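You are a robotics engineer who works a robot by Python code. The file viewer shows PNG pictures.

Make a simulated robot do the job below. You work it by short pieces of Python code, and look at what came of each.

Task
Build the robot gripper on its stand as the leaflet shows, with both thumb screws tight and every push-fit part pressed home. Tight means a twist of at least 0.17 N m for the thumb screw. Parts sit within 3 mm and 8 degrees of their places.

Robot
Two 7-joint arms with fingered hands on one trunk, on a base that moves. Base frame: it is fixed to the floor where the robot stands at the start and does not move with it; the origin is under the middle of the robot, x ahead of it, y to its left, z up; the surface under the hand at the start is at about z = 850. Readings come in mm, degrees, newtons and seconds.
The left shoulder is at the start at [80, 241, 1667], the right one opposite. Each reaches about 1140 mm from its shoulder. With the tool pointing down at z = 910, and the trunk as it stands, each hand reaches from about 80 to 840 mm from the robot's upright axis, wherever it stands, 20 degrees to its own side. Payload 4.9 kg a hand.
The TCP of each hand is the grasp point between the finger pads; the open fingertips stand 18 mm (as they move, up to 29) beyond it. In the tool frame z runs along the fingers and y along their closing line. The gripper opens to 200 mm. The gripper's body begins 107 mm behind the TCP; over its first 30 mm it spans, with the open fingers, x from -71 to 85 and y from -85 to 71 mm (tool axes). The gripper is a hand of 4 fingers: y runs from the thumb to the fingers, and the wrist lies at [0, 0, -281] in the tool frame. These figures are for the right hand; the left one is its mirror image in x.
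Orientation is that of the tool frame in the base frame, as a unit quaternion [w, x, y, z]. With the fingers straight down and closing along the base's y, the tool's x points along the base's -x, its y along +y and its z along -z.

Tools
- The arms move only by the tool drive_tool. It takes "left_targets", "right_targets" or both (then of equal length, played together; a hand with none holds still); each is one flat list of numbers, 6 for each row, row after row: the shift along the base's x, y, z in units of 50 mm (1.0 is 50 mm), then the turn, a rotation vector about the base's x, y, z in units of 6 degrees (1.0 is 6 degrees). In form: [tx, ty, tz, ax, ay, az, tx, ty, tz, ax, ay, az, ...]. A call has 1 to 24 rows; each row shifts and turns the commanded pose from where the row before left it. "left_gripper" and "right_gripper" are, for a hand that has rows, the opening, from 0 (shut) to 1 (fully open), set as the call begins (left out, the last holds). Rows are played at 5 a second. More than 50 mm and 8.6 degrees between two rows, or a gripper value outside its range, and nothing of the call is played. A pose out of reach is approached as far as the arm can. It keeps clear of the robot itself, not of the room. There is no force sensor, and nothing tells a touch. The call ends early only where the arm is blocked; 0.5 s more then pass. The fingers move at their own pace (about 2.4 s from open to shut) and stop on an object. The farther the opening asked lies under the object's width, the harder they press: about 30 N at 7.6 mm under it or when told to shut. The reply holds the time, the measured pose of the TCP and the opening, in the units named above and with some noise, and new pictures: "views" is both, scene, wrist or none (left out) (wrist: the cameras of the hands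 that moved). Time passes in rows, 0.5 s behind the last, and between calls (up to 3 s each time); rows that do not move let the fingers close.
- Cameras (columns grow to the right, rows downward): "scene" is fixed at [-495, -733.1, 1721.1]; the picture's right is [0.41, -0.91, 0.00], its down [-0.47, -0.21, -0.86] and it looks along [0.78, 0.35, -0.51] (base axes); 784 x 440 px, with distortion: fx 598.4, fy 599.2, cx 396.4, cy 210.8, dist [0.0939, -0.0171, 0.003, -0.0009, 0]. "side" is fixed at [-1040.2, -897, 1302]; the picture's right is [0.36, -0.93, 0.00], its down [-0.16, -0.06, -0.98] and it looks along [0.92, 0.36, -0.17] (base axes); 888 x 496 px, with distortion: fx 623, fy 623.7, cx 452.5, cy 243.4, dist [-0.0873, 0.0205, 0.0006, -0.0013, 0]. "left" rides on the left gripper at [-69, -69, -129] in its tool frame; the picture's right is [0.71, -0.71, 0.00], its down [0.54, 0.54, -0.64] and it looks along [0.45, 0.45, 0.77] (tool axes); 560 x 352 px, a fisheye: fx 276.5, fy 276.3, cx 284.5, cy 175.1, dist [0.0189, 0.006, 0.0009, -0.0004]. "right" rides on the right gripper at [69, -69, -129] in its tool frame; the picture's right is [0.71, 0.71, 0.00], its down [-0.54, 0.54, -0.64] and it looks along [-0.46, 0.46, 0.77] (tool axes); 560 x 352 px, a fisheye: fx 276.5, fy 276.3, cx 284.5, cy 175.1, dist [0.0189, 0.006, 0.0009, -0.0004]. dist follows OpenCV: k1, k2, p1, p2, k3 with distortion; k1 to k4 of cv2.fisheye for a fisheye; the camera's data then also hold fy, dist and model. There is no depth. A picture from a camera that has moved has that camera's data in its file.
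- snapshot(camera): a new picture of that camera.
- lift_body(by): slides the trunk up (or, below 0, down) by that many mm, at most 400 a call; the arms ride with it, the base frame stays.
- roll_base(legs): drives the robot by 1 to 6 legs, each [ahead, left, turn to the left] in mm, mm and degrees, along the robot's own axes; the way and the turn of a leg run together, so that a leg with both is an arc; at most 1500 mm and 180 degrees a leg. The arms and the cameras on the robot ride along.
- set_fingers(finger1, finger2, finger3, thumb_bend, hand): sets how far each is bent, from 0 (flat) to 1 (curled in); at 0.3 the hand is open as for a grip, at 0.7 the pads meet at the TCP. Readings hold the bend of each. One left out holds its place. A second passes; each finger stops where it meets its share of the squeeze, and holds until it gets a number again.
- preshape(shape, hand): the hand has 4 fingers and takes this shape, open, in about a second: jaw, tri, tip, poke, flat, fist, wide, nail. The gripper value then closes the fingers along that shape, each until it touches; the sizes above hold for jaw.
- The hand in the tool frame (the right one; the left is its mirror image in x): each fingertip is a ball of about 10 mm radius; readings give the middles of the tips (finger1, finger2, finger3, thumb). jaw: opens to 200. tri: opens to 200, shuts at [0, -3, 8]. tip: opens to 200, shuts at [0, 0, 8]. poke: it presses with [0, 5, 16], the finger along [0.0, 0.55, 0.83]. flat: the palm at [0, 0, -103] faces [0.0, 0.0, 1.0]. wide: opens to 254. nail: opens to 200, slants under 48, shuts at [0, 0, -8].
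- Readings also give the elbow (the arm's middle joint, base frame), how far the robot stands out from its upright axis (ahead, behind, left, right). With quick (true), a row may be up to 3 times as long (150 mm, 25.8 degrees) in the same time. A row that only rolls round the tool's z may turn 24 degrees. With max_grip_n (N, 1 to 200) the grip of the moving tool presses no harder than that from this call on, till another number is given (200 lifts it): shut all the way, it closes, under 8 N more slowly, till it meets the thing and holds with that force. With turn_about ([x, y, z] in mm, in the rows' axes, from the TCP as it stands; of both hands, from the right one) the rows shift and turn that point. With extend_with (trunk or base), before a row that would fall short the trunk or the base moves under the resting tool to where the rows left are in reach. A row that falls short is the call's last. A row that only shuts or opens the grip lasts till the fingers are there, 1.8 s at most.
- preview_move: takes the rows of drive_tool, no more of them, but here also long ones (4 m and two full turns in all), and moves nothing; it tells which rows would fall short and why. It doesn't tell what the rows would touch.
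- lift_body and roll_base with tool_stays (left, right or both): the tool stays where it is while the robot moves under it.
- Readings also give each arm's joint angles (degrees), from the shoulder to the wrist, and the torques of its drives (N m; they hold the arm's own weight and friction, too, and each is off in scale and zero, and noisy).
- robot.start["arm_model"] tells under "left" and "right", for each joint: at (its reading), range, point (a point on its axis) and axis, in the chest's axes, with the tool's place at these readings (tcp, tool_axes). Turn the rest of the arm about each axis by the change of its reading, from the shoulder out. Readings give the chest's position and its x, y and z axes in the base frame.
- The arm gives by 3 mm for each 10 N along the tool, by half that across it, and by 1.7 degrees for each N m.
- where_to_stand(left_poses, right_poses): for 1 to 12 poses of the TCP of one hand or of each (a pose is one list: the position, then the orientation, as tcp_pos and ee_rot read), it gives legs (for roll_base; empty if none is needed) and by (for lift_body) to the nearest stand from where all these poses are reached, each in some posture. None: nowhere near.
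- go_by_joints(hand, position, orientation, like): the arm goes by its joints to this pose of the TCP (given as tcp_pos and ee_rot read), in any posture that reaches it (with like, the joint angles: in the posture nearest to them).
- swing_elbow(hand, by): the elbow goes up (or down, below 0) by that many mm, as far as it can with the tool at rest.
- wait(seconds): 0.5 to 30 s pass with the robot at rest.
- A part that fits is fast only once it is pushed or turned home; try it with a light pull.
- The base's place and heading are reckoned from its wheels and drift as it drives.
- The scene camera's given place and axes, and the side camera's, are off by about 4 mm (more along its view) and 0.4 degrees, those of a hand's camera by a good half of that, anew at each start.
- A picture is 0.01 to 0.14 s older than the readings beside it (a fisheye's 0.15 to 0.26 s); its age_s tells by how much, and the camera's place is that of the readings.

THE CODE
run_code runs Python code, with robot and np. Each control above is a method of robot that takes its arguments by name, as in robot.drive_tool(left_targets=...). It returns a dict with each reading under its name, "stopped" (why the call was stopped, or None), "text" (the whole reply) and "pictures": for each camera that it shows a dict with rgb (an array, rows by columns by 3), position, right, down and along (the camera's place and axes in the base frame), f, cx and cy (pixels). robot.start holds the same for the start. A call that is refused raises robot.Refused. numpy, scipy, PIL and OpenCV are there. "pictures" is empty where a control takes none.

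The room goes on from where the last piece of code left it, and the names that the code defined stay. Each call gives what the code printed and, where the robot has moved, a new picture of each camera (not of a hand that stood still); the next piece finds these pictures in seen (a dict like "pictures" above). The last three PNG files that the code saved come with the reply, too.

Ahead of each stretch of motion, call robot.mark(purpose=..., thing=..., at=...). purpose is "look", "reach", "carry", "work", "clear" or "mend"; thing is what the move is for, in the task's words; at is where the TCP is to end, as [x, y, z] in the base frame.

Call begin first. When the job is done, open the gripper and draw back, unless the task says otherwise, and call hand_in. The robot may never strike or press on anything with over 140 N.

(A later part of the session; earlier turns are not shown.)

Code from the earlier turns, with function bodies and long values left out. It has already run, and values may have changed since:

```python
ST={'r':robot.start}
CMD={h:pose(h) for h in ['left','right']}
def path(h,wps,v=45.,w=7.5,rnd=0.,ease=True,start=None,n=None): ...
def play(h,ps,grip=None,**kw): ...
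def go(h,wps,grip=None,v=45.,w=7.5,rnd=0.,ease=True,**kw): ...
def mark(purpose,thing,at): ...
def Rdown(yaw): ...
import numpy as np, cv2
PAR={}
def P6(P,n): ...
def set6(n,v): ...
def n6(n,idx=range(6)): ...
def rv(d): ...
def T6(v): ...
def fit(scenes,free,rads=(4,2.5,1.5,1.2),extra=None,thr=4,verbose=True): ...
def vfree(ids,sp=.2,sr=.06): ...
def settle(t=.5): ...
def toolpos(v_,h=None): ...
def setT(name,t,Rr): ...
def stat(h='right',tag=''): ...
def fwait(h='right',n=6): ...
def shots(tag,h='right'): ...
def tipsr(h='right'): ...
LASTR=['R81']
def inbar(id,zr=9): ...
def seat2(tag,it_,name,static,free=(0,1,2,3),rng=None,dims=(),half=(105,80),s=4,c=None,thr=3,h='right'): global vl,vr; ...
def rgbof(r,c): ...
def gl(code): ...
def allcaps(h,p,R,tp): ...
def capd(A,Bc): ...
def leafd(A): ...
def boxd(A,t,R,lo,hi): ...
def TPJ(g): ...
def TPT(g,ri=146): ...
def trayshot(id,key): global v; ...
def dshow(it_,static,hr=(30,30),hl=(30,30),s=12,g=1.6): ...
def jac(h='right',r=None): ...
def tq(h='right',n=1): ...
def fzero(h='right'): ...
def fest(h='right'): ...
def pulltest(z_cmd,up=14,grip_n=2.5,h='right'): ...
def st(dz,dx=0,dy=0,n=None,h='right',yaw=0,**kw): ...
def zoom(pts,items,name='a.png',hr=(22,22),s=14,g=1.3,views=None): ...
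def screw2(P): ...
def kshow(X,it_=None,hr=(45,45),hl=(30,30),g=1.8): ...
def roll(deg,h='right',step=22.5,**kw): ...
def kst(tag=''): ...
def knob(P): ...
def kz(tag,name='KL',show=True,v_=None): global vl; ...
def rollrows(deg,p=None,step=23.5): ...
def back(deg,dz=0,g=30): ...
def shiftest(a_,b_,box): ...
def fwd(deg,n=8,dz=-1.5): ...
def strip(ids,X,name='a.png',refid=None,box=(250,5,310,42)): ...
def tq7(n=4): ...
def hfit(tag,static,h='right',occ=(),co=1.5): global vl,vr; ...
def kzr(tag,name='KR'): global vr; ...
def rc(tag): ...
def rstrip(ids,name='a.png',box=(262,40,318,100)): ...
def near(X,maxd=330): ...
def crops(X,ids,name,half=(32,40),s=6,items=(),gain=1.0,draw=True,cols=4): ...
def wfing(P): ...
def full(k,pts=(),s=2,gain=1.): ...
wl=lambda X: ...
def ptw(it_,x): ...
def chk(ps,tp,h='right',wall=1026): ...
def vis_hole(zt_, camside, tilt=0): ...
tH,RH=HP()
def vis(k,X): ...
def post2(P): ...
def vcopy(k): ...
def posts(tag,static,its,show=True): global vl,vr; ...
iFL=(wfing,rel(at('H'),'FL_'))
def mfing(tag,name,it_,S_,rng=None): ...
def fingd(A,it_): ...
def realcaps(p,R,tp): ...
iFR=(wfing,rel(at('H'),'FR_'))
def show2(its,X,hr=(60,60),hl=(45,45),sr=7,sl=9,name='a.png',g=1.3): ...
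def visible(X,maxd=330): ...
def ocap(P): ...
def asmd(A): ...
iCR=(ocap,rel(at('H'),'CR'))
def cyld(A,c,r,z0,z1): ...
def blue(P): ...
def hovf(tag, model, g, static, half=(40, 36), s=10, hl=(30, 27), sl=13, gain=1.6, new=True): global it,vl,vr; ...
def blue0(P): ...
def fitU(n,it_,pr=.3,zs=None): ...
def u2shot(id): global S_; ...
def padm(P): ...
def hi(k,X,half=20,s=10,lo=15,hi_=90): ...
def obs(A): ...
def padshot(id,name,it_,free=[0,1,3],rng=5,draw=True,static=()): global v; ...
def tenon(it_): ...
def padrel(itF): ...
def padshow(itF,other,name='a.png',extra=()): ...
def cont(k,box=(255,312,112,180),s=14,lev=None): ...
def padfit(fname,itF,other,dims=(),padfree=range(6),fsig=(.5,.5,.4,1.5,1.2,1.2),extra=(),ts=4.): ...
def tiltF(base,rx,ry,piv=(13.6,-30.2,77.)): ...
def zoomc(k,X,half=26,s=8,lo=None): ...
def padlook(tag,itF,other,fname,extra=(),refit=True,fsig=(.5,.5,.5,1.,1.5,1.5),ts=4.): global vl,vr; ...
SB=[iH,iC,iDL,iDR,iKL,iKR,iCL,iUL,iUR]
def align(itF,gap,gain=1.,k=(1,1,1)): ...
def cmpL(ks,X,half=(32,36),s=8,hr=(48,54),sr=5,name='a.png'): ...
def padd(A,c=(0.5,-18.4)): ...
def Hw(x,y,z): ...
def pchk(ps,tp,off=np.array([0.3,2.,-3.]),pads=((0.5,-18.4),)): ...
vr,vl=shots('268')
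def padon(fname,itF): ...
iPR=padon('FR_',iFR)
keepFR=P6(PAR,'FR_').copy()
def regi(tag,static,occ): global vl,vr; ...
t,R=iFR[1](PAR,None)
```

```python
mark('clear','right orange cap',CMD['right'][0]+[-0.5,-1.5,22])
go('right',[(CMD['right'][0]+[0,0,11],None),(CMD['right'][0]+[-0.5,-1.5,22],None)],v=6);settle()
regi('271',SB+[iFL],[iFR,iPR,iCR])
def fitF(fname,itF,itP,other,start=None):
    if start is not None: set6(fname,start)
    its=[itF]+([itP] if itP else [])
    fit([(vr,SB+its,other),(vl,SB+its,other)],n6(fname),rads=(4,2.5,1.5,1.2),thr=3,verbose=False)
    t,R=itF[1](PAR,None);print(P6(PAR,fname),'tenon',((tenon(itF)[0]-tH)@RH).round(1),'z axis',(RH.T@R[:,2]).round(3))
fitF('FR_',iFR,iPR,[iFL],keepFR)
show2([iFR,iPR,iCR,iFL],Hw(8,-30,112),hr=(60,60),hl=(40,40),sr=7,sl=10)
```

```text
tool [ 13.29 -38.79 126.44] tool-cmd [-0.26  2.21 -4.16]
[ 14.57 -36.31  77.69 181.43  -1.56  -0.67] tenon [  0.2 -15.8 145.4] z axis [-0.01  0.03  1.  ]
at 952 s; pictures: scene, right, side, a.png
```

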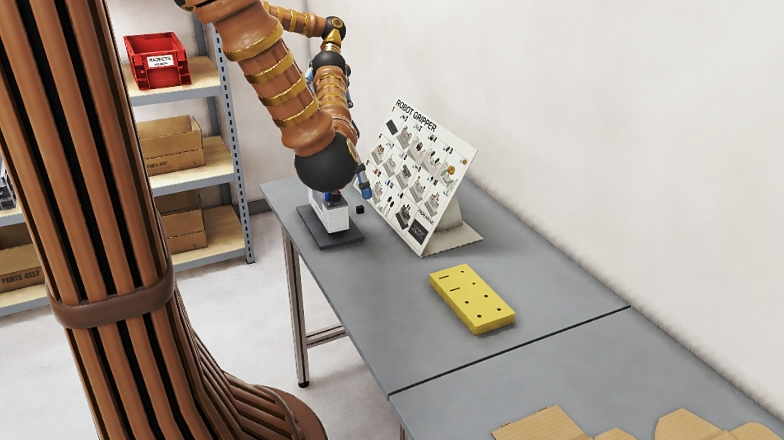

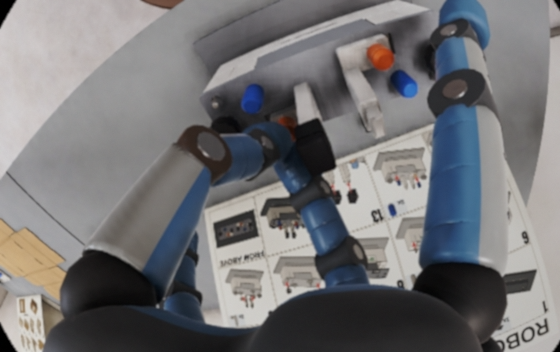

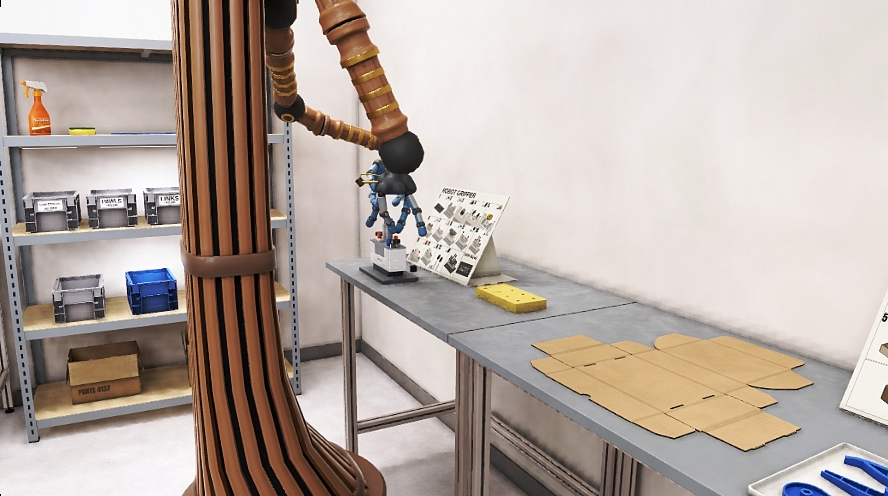

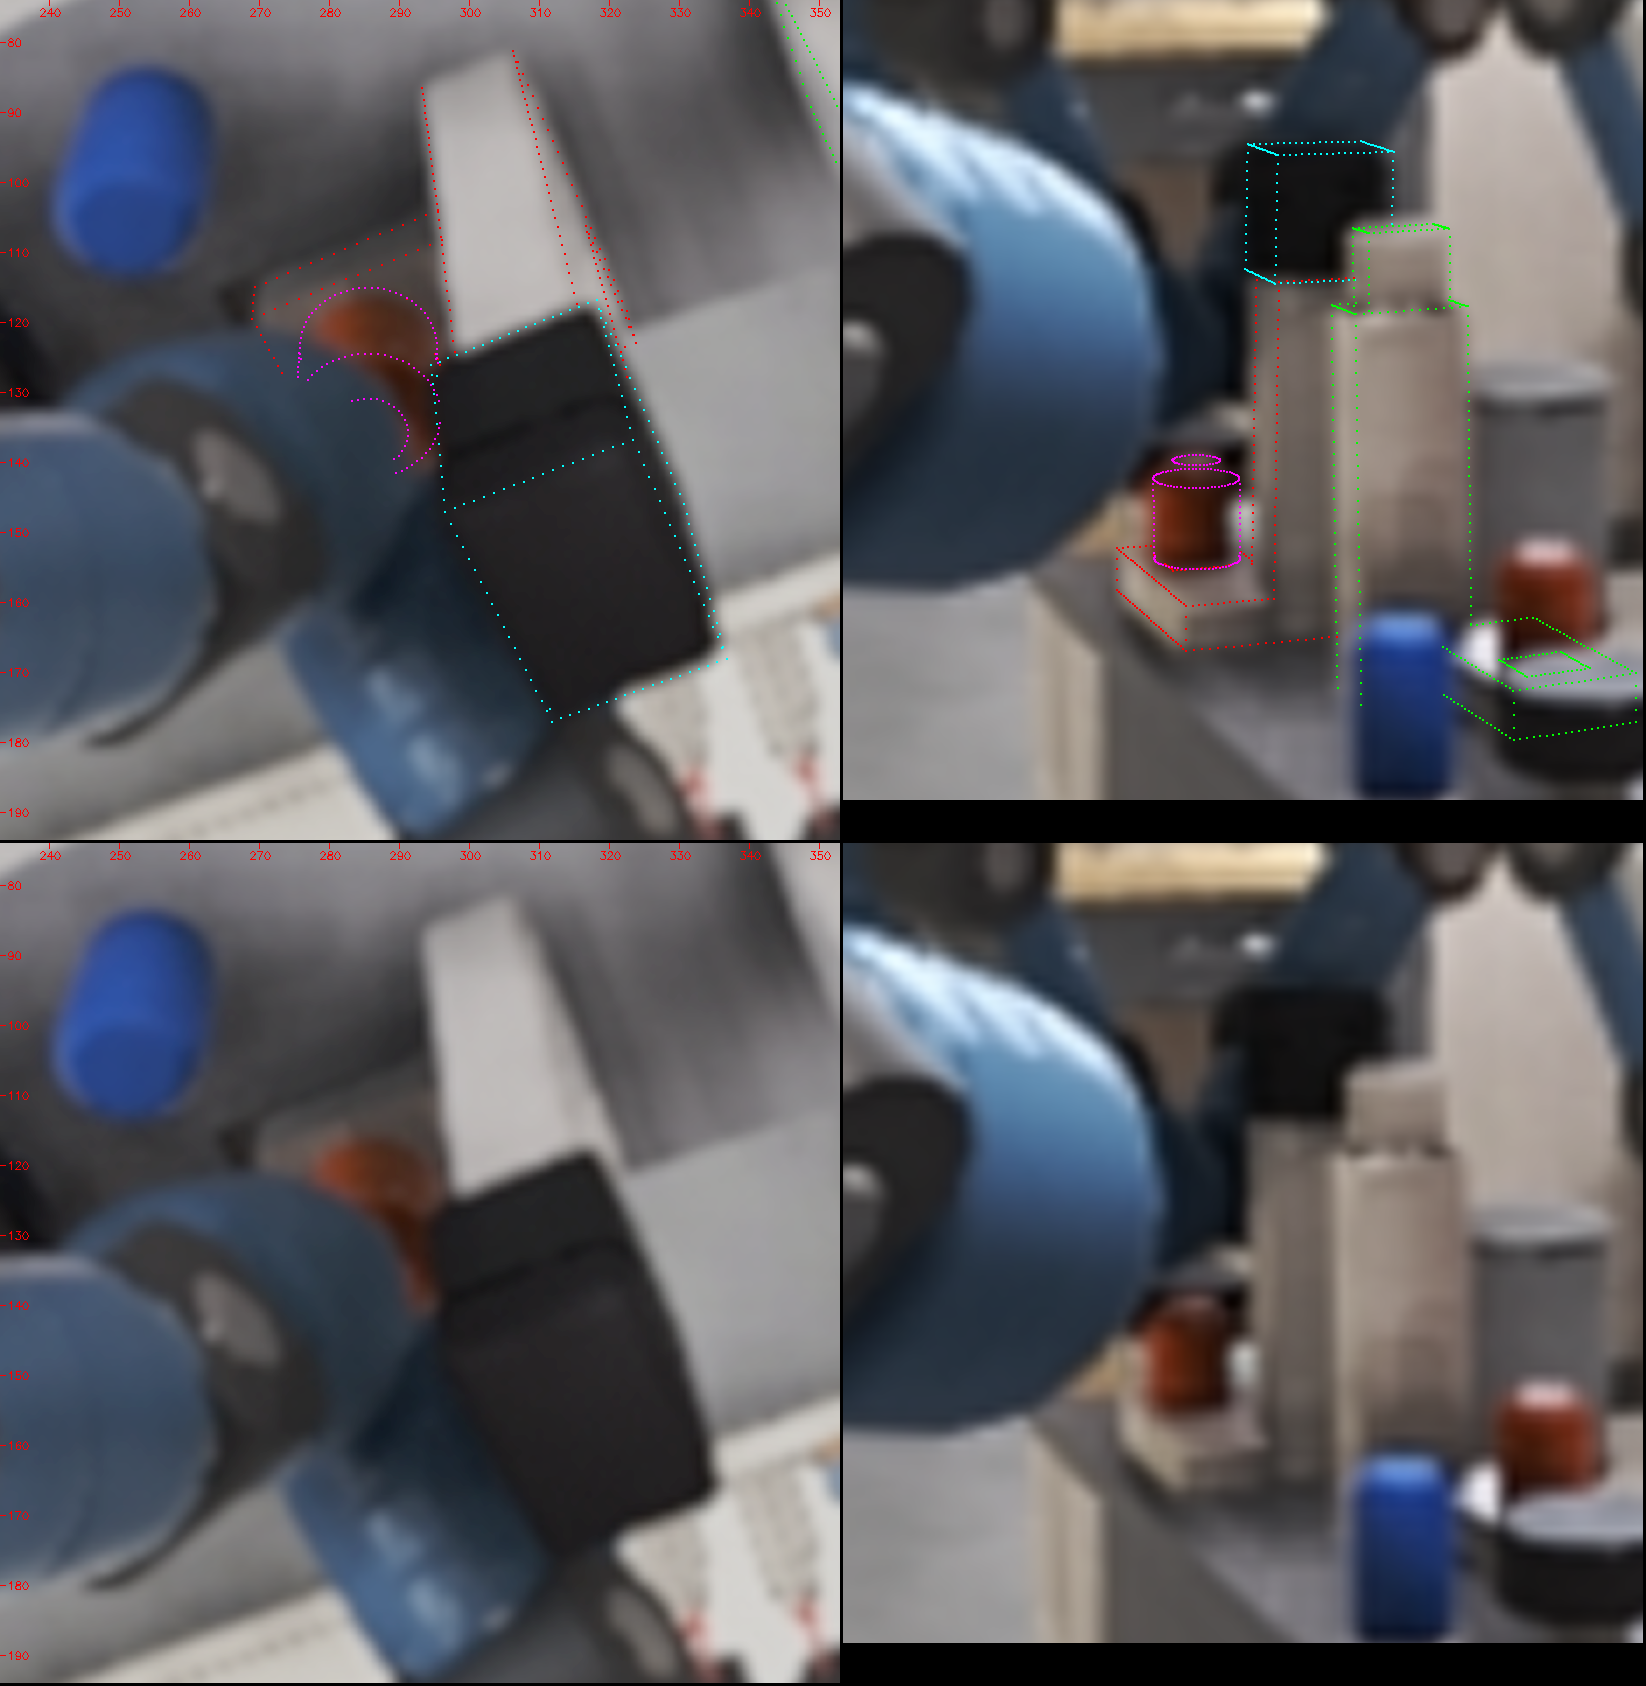

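```python
OFF=np.array([0.,2.2,-4.2])
tgt=Hw(0.3,-16.0,149.5)-OFF
yH=-1.83+0.7
ps=path('right',[(Hw(10,-39,138)-OFF,Rdown(10)),(Hw(1.5,-36,149.5)-OFF,Rdown(yH)),(tgt,Rdown(yH))],v=9,w=6,rnd=.6)
pchk(ps,TPT(30,116),OFF,pads=((0.2,-15.8),))
pchk(ps[:2],TPT(0,116),OFF,pads=((0.2,-15.8),));print(len(ps));chk(ps,TPT(30,125))
for p_,R_ in ps:
    A=allcaps('right',p_+OFF,R_,TPT(30,116));print(((p_+OFF-tH)@RH).round(1),round(padd(A,(0.2,-15.8)),1),round(fingd(A,iFR),1))
```

```text
{'kL': np.float64(19.9), 'kR': np.float64(21.9), 'cL': np.float64(27.6), 'cR': np.float64(17.4), 'uL': np.float64(36.9), 'uR': np.float64(14.7), 'fL': np.float64(22.2), 'fR': np.float64(8.3), 'cov': np.float64(37.8), 'std': np.float64(132.2), 'pad0': np.float64(5.0)}
{'kL': np.float64(19.9), 'kR': np.float64(23.4), 'cL': np.float64(27.6), 'cR': np.float64(10.6), 'uL': np.float64(36.9), 'uR': np.float64(16.4), 'fL': np.float64(33.1), 'fR': np.float64(8.1), 'cov': np.float64(37.8), 'std': np.float64(132.2), 'pad0': np.float64(6.9)}
8
clear leaflet 154 wall 404 other hand 122
[ 12.7 -38.8 129.2] 15.5 14.4
[ 10.7 -38.9 135.4] 12.2 12.8
[  7.5 -38.1 141.3] 10.1 11.3
[  3.5 -36.5 146.7] 9.1 11.3
[  1.3 -31.6 149.4] 7.0 10.3
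[  0.8 -23.7 149.5] 5.0 8.3
[  0.4 -18.  149.5] 5.3 8.4
[  0.3 -16.  149.5] 5.4 8.5
at 952 s; pictures: none, as the robot has not moved
```

```python
mark('reach','first pad (to try it with a light pull)',tgt)
play('right',ps,grip=28/200);settle();tipsr();fzero()
regi('272',SB+[iFL],[iFR,iPR,iCR])
fitF('FR_',iFR,iPR,[iFL])
show2([iFR,iPR,iCR,iFL],Hw(3,-20,130),hr=(60,60),hl=(40,40),sr=7,sl=10)
```

```text
[[145.5, -0.9, -13.1], [0.1, 23.0, 8.0], [-145.0, -0.2, -12.4], [0.4, -23.8, 8.1]] [0.0, 0.64, 0.0, 0.64] 27.1
tool [ -0.01 -15.4  152.04] tool-cmd [-0.29  2.81 -1.66]
[ 14.84 -36.78  77.6  181.26  -1.63  -0.67] tenon [  0.5 -16.1 145.3] z axis [-0.01  0.03  1.  ]
at 955 s; pictures: scene, right, side, a.png
```

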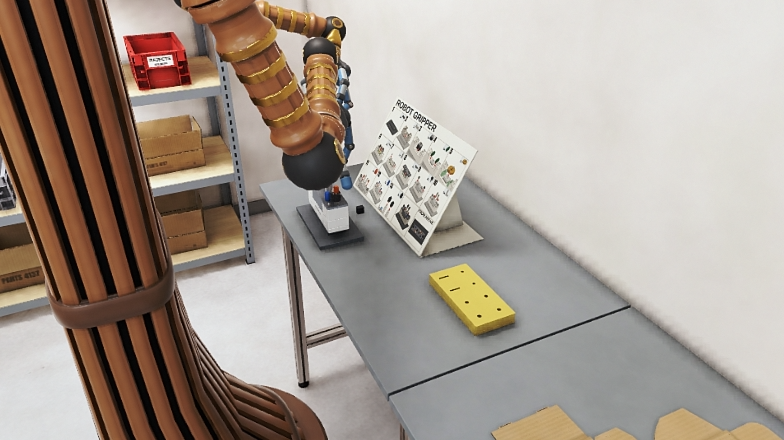

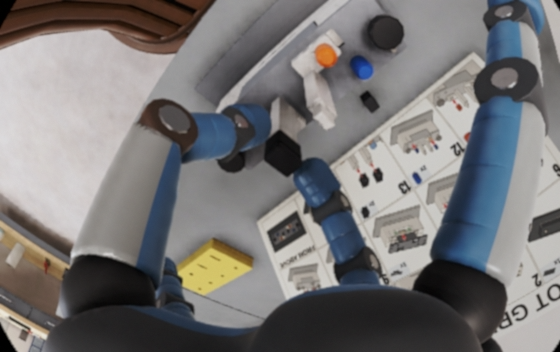

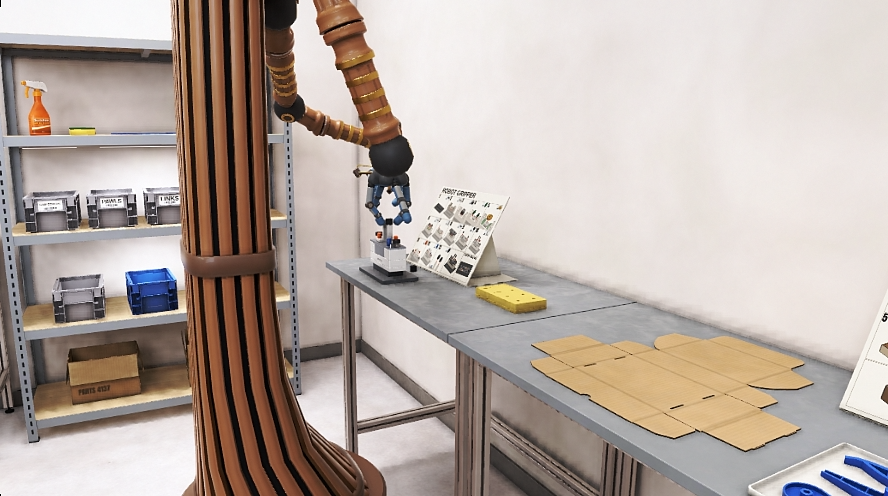

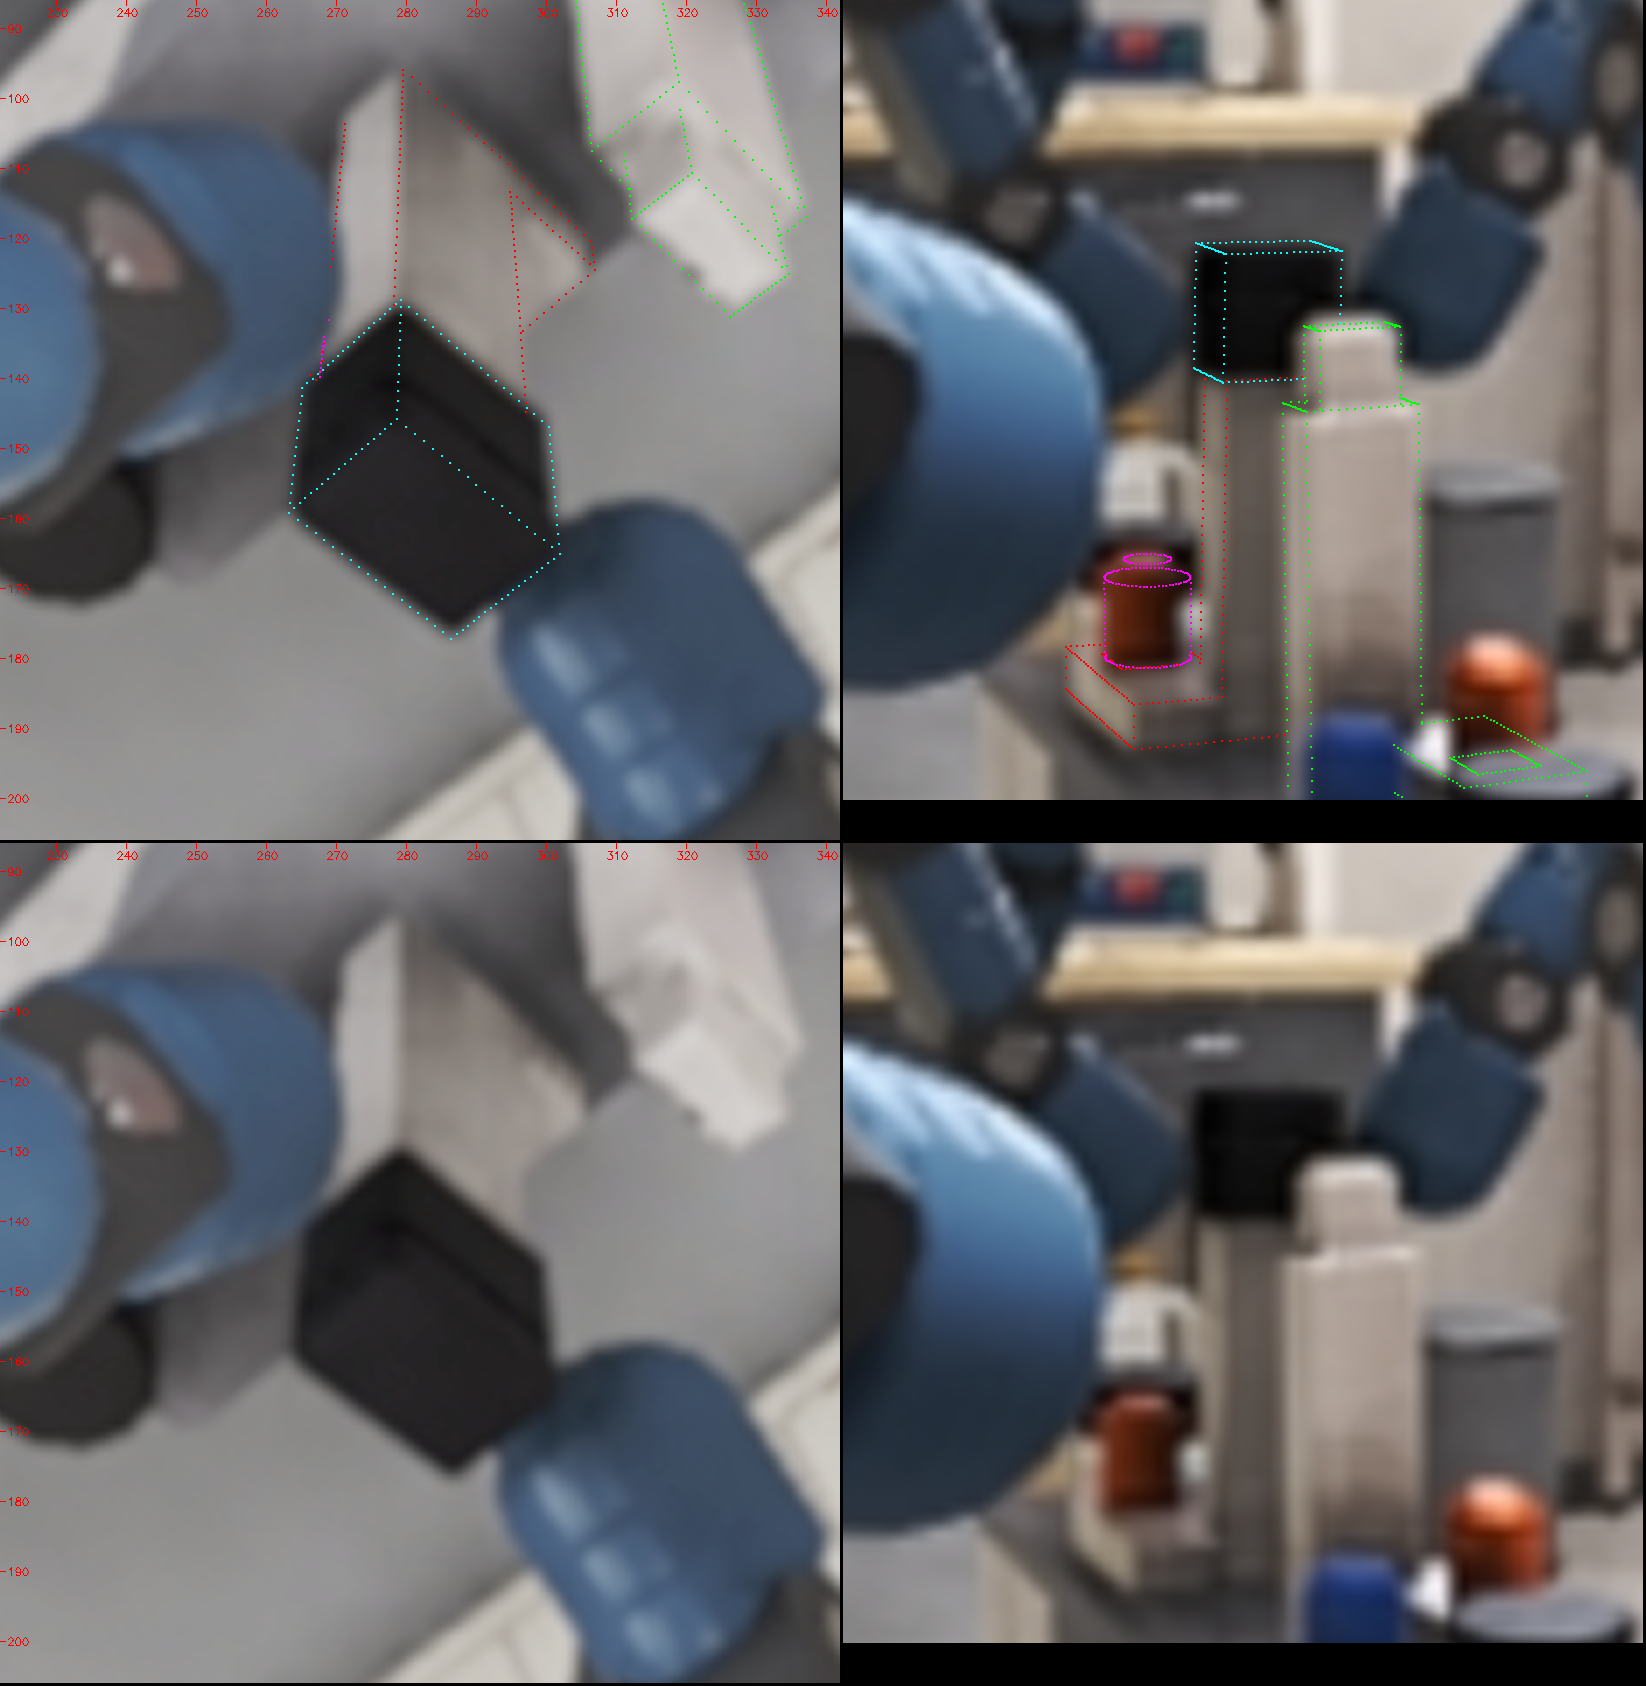

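```python
mark('work','first pad (light pull)',CMD['right'][0]+[0,0,5])
play('right',[CMD['right']],grip=0,max_grip_n=2);fwait();tipsr()
vr,vl=shots('273');set6('v_R273',P6(PAR,'v_R272'));print(fest())
st(2.5,dy=-.5,n=3);st(2.5,dy=-.5,n=3);settle();print(fest());tipsr()
vr,vl=shots('274');set6('v_R274',P6(PAR,'v_R272'));LASTR[0]='R274'
cmpL(['272','273','274'],Hw(6,-24,122),half=(30,40),s=8)
```

```text
[[136.6, 0.4, -5.5], [-0.1, 18.2, 9.3], [-138.5, 0.8, -6.9], [-0.6, -18.3, 8.3]] [0.12, 0.67, 0.0, 0.66] 15.9
[-0.14 -0.18  0.36]
cmdz 1040.3 z 1037.7 yield -2.6 F [ 0.6  0.3 -2. ] gap 15.9 xyerr [-1.1  0.7]
cmdz 1042.8 z 1038.5 yield -4.3 F [ 0.3 -0.5 -1.2] gap 15.8 xyerr [-1.6  1.4]
[-0.33 -0.92 -1.06]
[[136.6, 0.4, -5.5], [-0.7, 18.0, 8.8], [-138.5, 0.8, -6.9], [-0.6, -18.3, 8.3]] [0.12, 0.66, 0.0, 0.66] 15.8
at 959 s; pictures: scene, right, side, a.png
```

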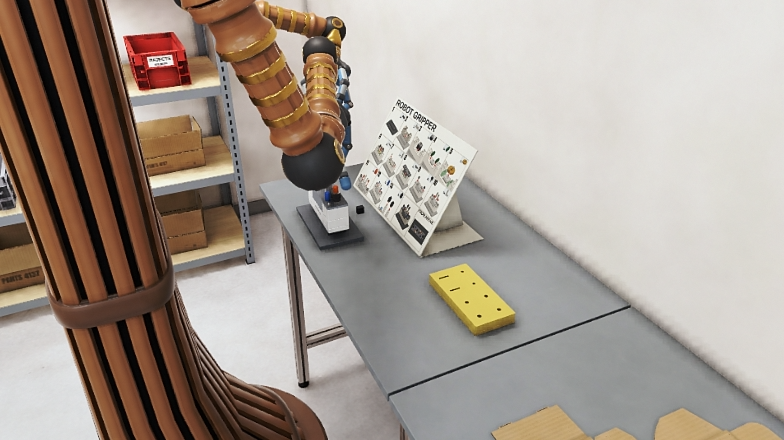

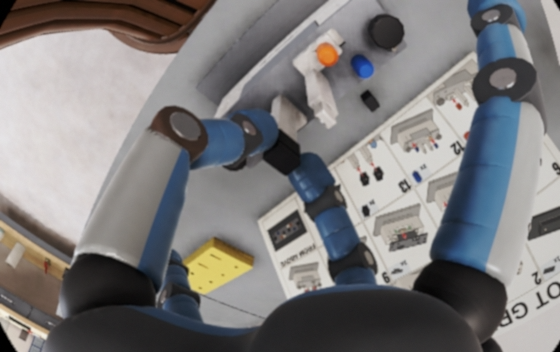

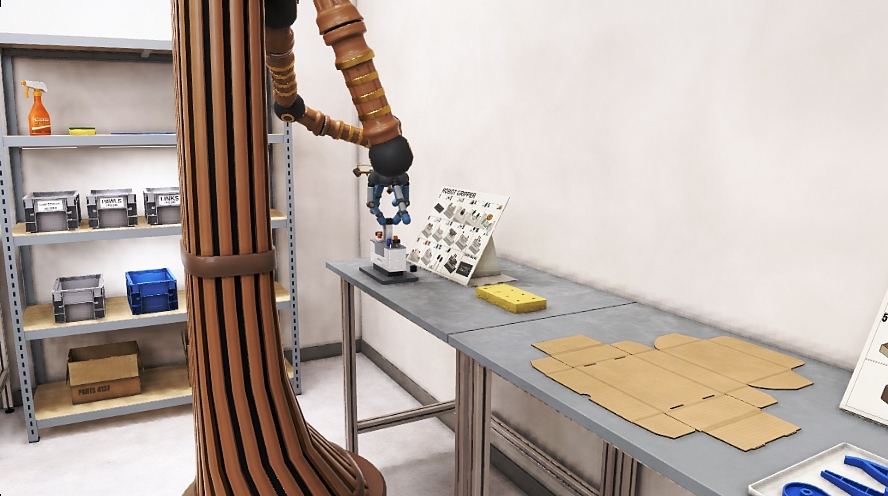

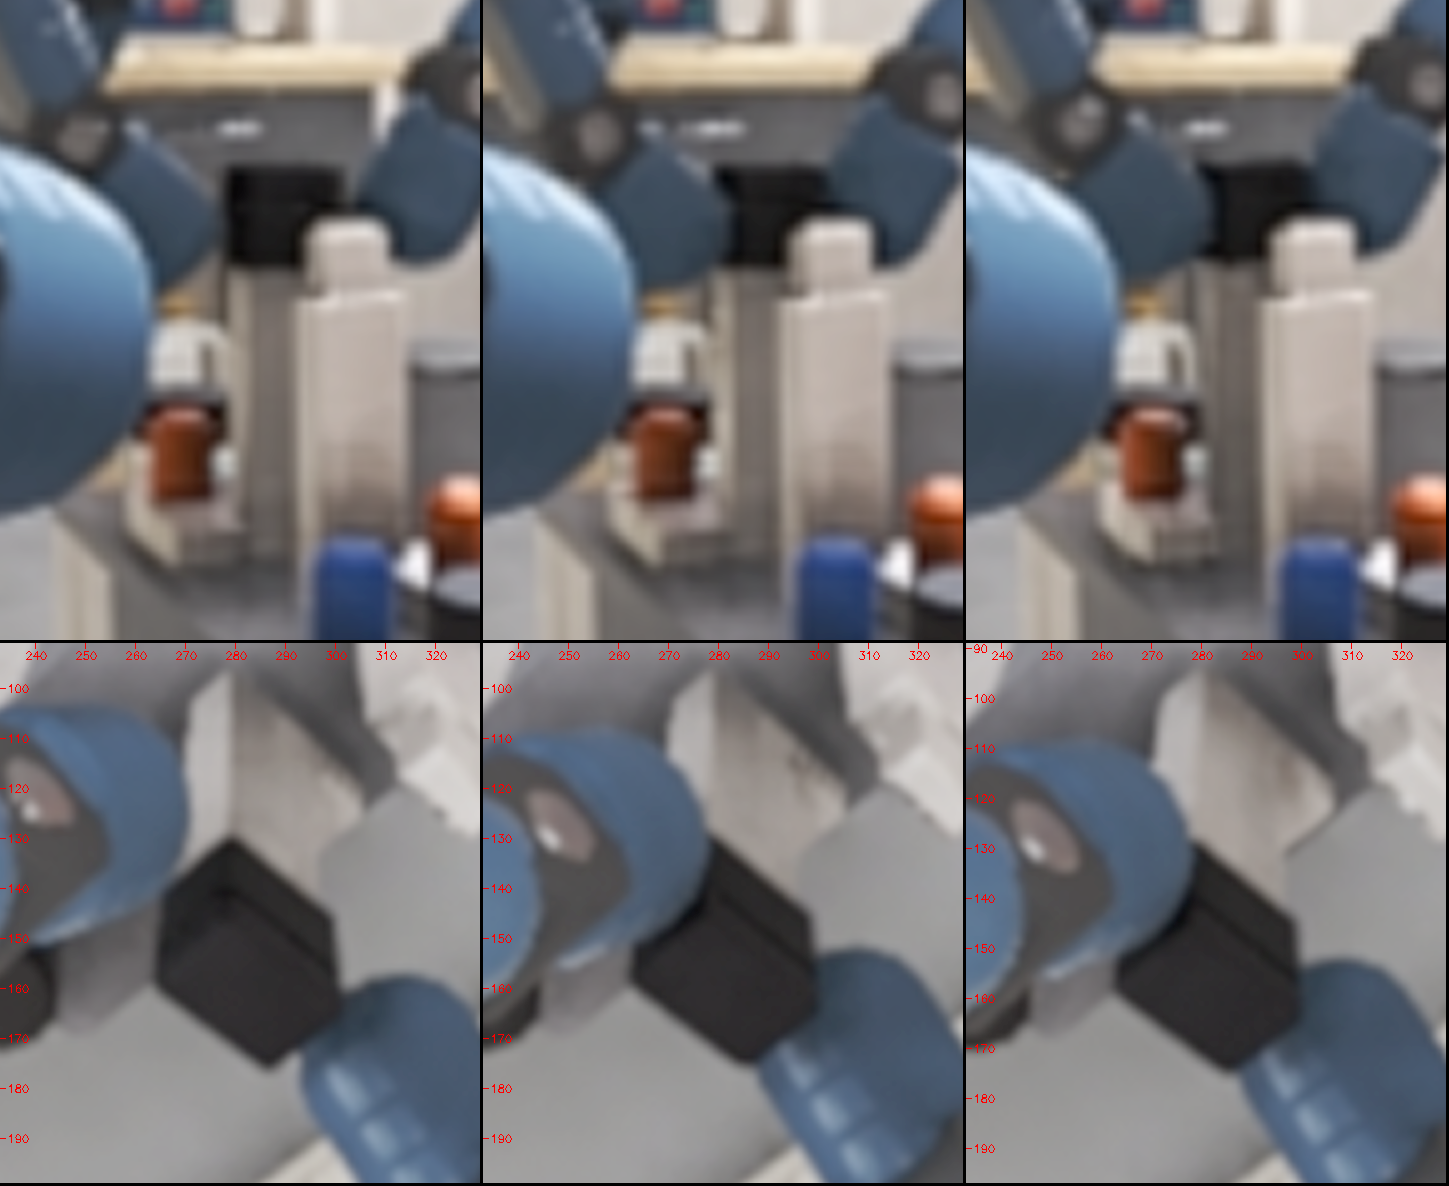

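```python
st(3.5,n=4);settle();print(fest());tipsr()
vr,vl=shots('275');set6('v_R275',P6(PAR,'v_R272'));LASTR[0]='R275'
cmpL(['273','274','275'],Hw(6,-24,122),half=(30,40),s=8)
```

```text
cmdz 1046.3 z 1043.2 yield -3.1 F [-0.3  0.2 -1.9] gap 15.1 xyerr [0.  2.1]
[-0.75 -0.61 -1.12]
[[136.6, 0.4, -5.5], [-0.7, 18.0, 8.8], [-138.5, 0.8, -6.9], [-0.1, -17.9, 7.7]] [0.12, 0.67, 0.0, 0.66] 15.1
at 961 s; pictures: scene, right, side, a.png
```

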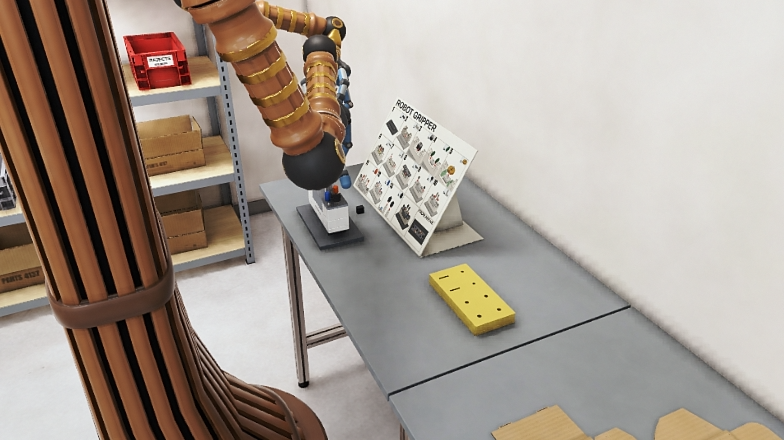

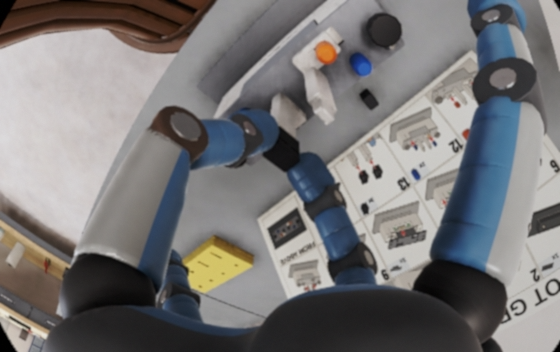

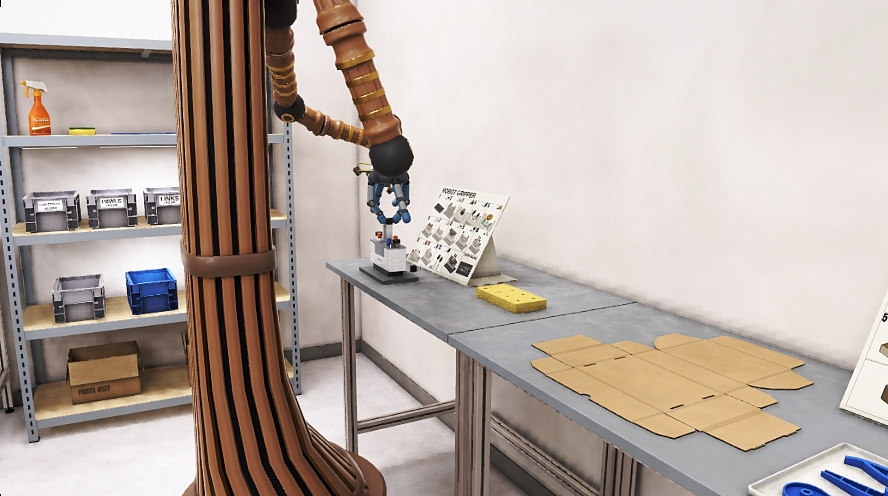

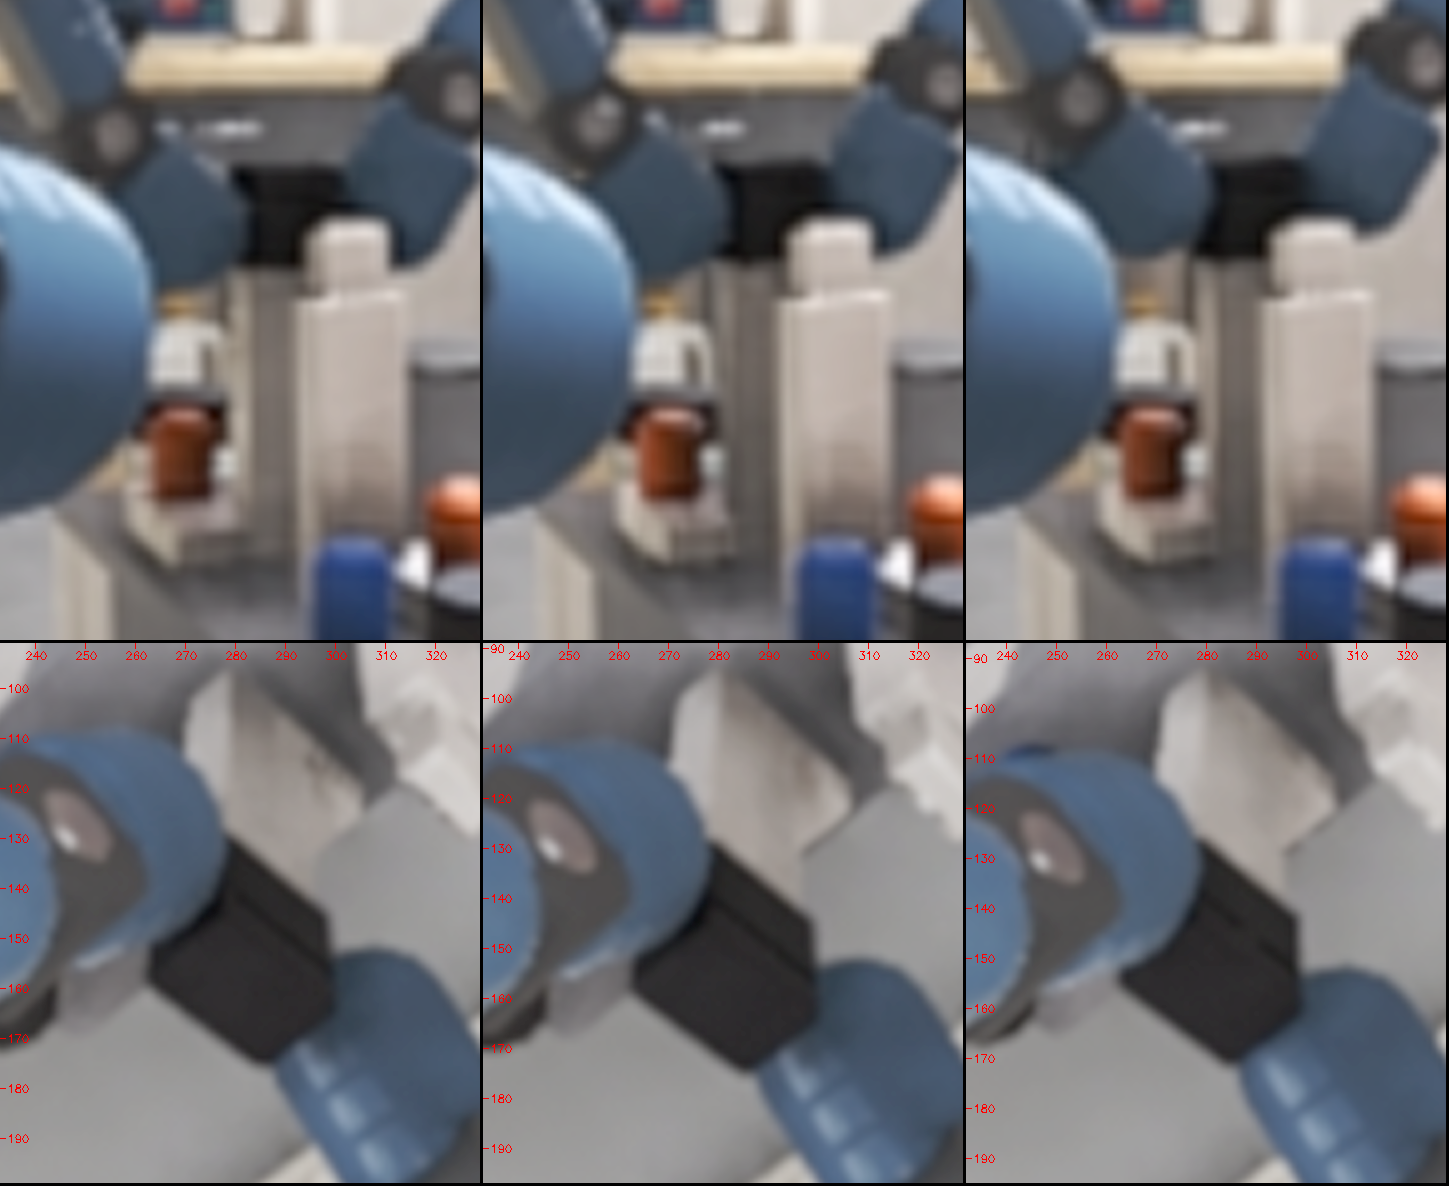

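```python
print(P6(PAR,'P2'),(np.array([635.3,482.3,851.2])-tH)@RH)
def allobs(A):
    o=obs(A);o['pad']=padd(A,(0.4,-16));o['leaf']=leafd(A);return o
P2=np.array([635.3,482.3,851.2])
res=[]
for yw in(-20,-10,0,10,20,160,170,180,190,200):
  for ty in(-4,0,3,6,9,12):
    for tx in (0,):
        R=rv([tx,ty,0])@Rdown(yw);p=P2+[0,0,13]-R[:,2]*8
        o=allobs(allcaps('right',p,R,TPT(25,125)));k=min(o,key=o.get);res.append((round(float(o[k]),1),yw,ty,k,round(float(o['leaf']),1),round(float(o['cov']),1)))
for r_ in sorted(res,reverse=True)[:10]: print(r_)
for yw in(-45.5,-40,-50,134.5,-135.5):
    R=Rdown(yw);p=P2+[0,0,22];o=allobs(allcaps('right',p,R,TPJ(34)));print(yw,{k:round(float(v_),1) for k,v_ in o.items() if v_<30})
```

```text
[635.3 482.3   0.   -0.5   0.    0. ] [100.32  31.34 -32.87]
(0.1, 200, 3, 'leaf', 0.1, 2.9)
(0.1, 20, 3, 'leaf', 0.1, 2.9)
(-0.2, 200, 0, 'cov', 1.6, -0.2)
(-0.3, 190, 3, 'cov', 0.0, -0.3)
(-0.3, 10, 3, 'cov', 0.0, -0.3)
(-1.0, 170, 3, 'cov', 0.4, -1.0)
(-1.0, -10, 3, 'cov', 0.4, -1.0)
(-1.6, 180, 3, 'cov', -0.6, -1.6)
(-1.6, 20, 6, 'leaf', -1.6, 6.1)
(-1.6, 0, 3, 'cov', -0.6, -1.6)
-45.5 {'uL': 24.8, 'cov': 10.1, 'std': 5.1, 'leaf': 15.9}
-40 {'kL': 29.8, 'uL': 23.1, 'cov': 5.9, 'std': 3.4, 'leaf': 15.2}
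-50 {'cR': 29.9, 'uL': 24.8, 'cov': 8.6, 'std': 4.5, 'leaf': 14.0}
134.5 {'uL': 24.8, 'cov': 10.1, 'std': 5.1, 'leaf': 15.9}
-135.5 {'uL': 24.8, 'cov': 10.1, 'std': 5.1, 'leaf': 4.2}
at 961 s; pictures: none, as the robot has not moved
```

```python
p0=CMD['right'][0].copy()
pU=np.array([575.,455.,1092.])
ps=path('right',[(p0+[0,0,24],None),(pU,Rdown(-45.5))],v=22,w=8,rnd=.5)
pchk(ps,TPT(28,146),np.array([0,2.2,-3]),pads=((0.4,-16.5),));chk(ps,TPT(28,146));chk(ps[-1:],TPJ(200))
A=allcaps('right',*ps[-1],TPJ(200));print(min(allobs(A).values()))
pHov=np.array([635.3,482.3,935.])
ps2=path('right',[(np.array([635.3,482.3,1080.]),None)],v=12,start=ps[-1]);chk(ps2,TPJ(200));print(len(ps2))
ps3=path('right',[(pHov,None)],v=30,start=ps2[-1]);chk(ps3,TPJ(40));pchk(ps3,TPJ(60),np.zeros(3));print(len(ps3))
mark('clear','first pad',pU)
play('right',[CMD['right']],grip=28/200,max_grip_n=8)
play('right',ps)
ST['r']=robot.preshape(shape='jaw',hand='right');tipsr();stat()
regi('276',SB+[iFL],[iFR,iPR,iCR]);fitF('FR_',iFR,iPR,[iFL])
show2([iFR,iPR,iCR,iFL],Hw(3,-5,120),hr=(60,60),hl=(40,40),sr=7,sl=10)
```

```text
{'kL': np.float64(82.8), 'kR': np.float64(73.0), 'cL': np.float64(65.9), 'cR': np.float64(51.5), 'uL': np.float64(77.7), 'uR': np.float64(59.4), 'fL': np.float64(27.7), 'fR': np.float64(13.9), 'cov': np.float64(76.7), 'std': np.float64(171.1), 'pad0': np.float64(6.6)}
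clear leaflet 109 wall 333 other hand 52
clear leaflet 121 wall 358 other hand 97
67.34296348067814
clear leaflet 62 wall 298 other hand 76
8
clear leaflet 44 wall 327 other hand 38
{'kL': np.float64(20.6), 'kR': np.float64(48.0), 'cL': np.float64(54.3), 'cR': np.float64(16.3), 'uL': np.float64(26.5), 'uR': np.float64(46.7), 'fL': np.float64(38.8), 'fR': np.float64(24.7), 'cov': np.float64(15.6), 'std': np.float64(54.4), 'pad0': np.float64(23.9)}
7
[[111.1, -0.5, 7.6], [-0.2, 108.7, 9.2], [-109.0, -0.5, 9.1], [-0.5, -108.8, 8.8]] [0.29, 0.31, 0.3, 0.32] 189.5
 t 965.2 cmd [ 575.  455. 1092.] err [-1.22  0.61 -3.3 ] rot [-0.1  0.1  0.2] gap 189.5 tq [ 0.94 20.24  6.03  6.65 -0.23 -0.07 -0.29]
tool [ 40.39   3.47 203.05] tool-cmd [-0.49  1.36 -4.88]
[ 13.63 -35.85  77.29 180.98  -1.17  -0.43] tenon [ -0.4 -15.7 145.2] z axis [-0.01  0.02  1.  ]
at 965 s; pictures: scene, right, side, a.png
```

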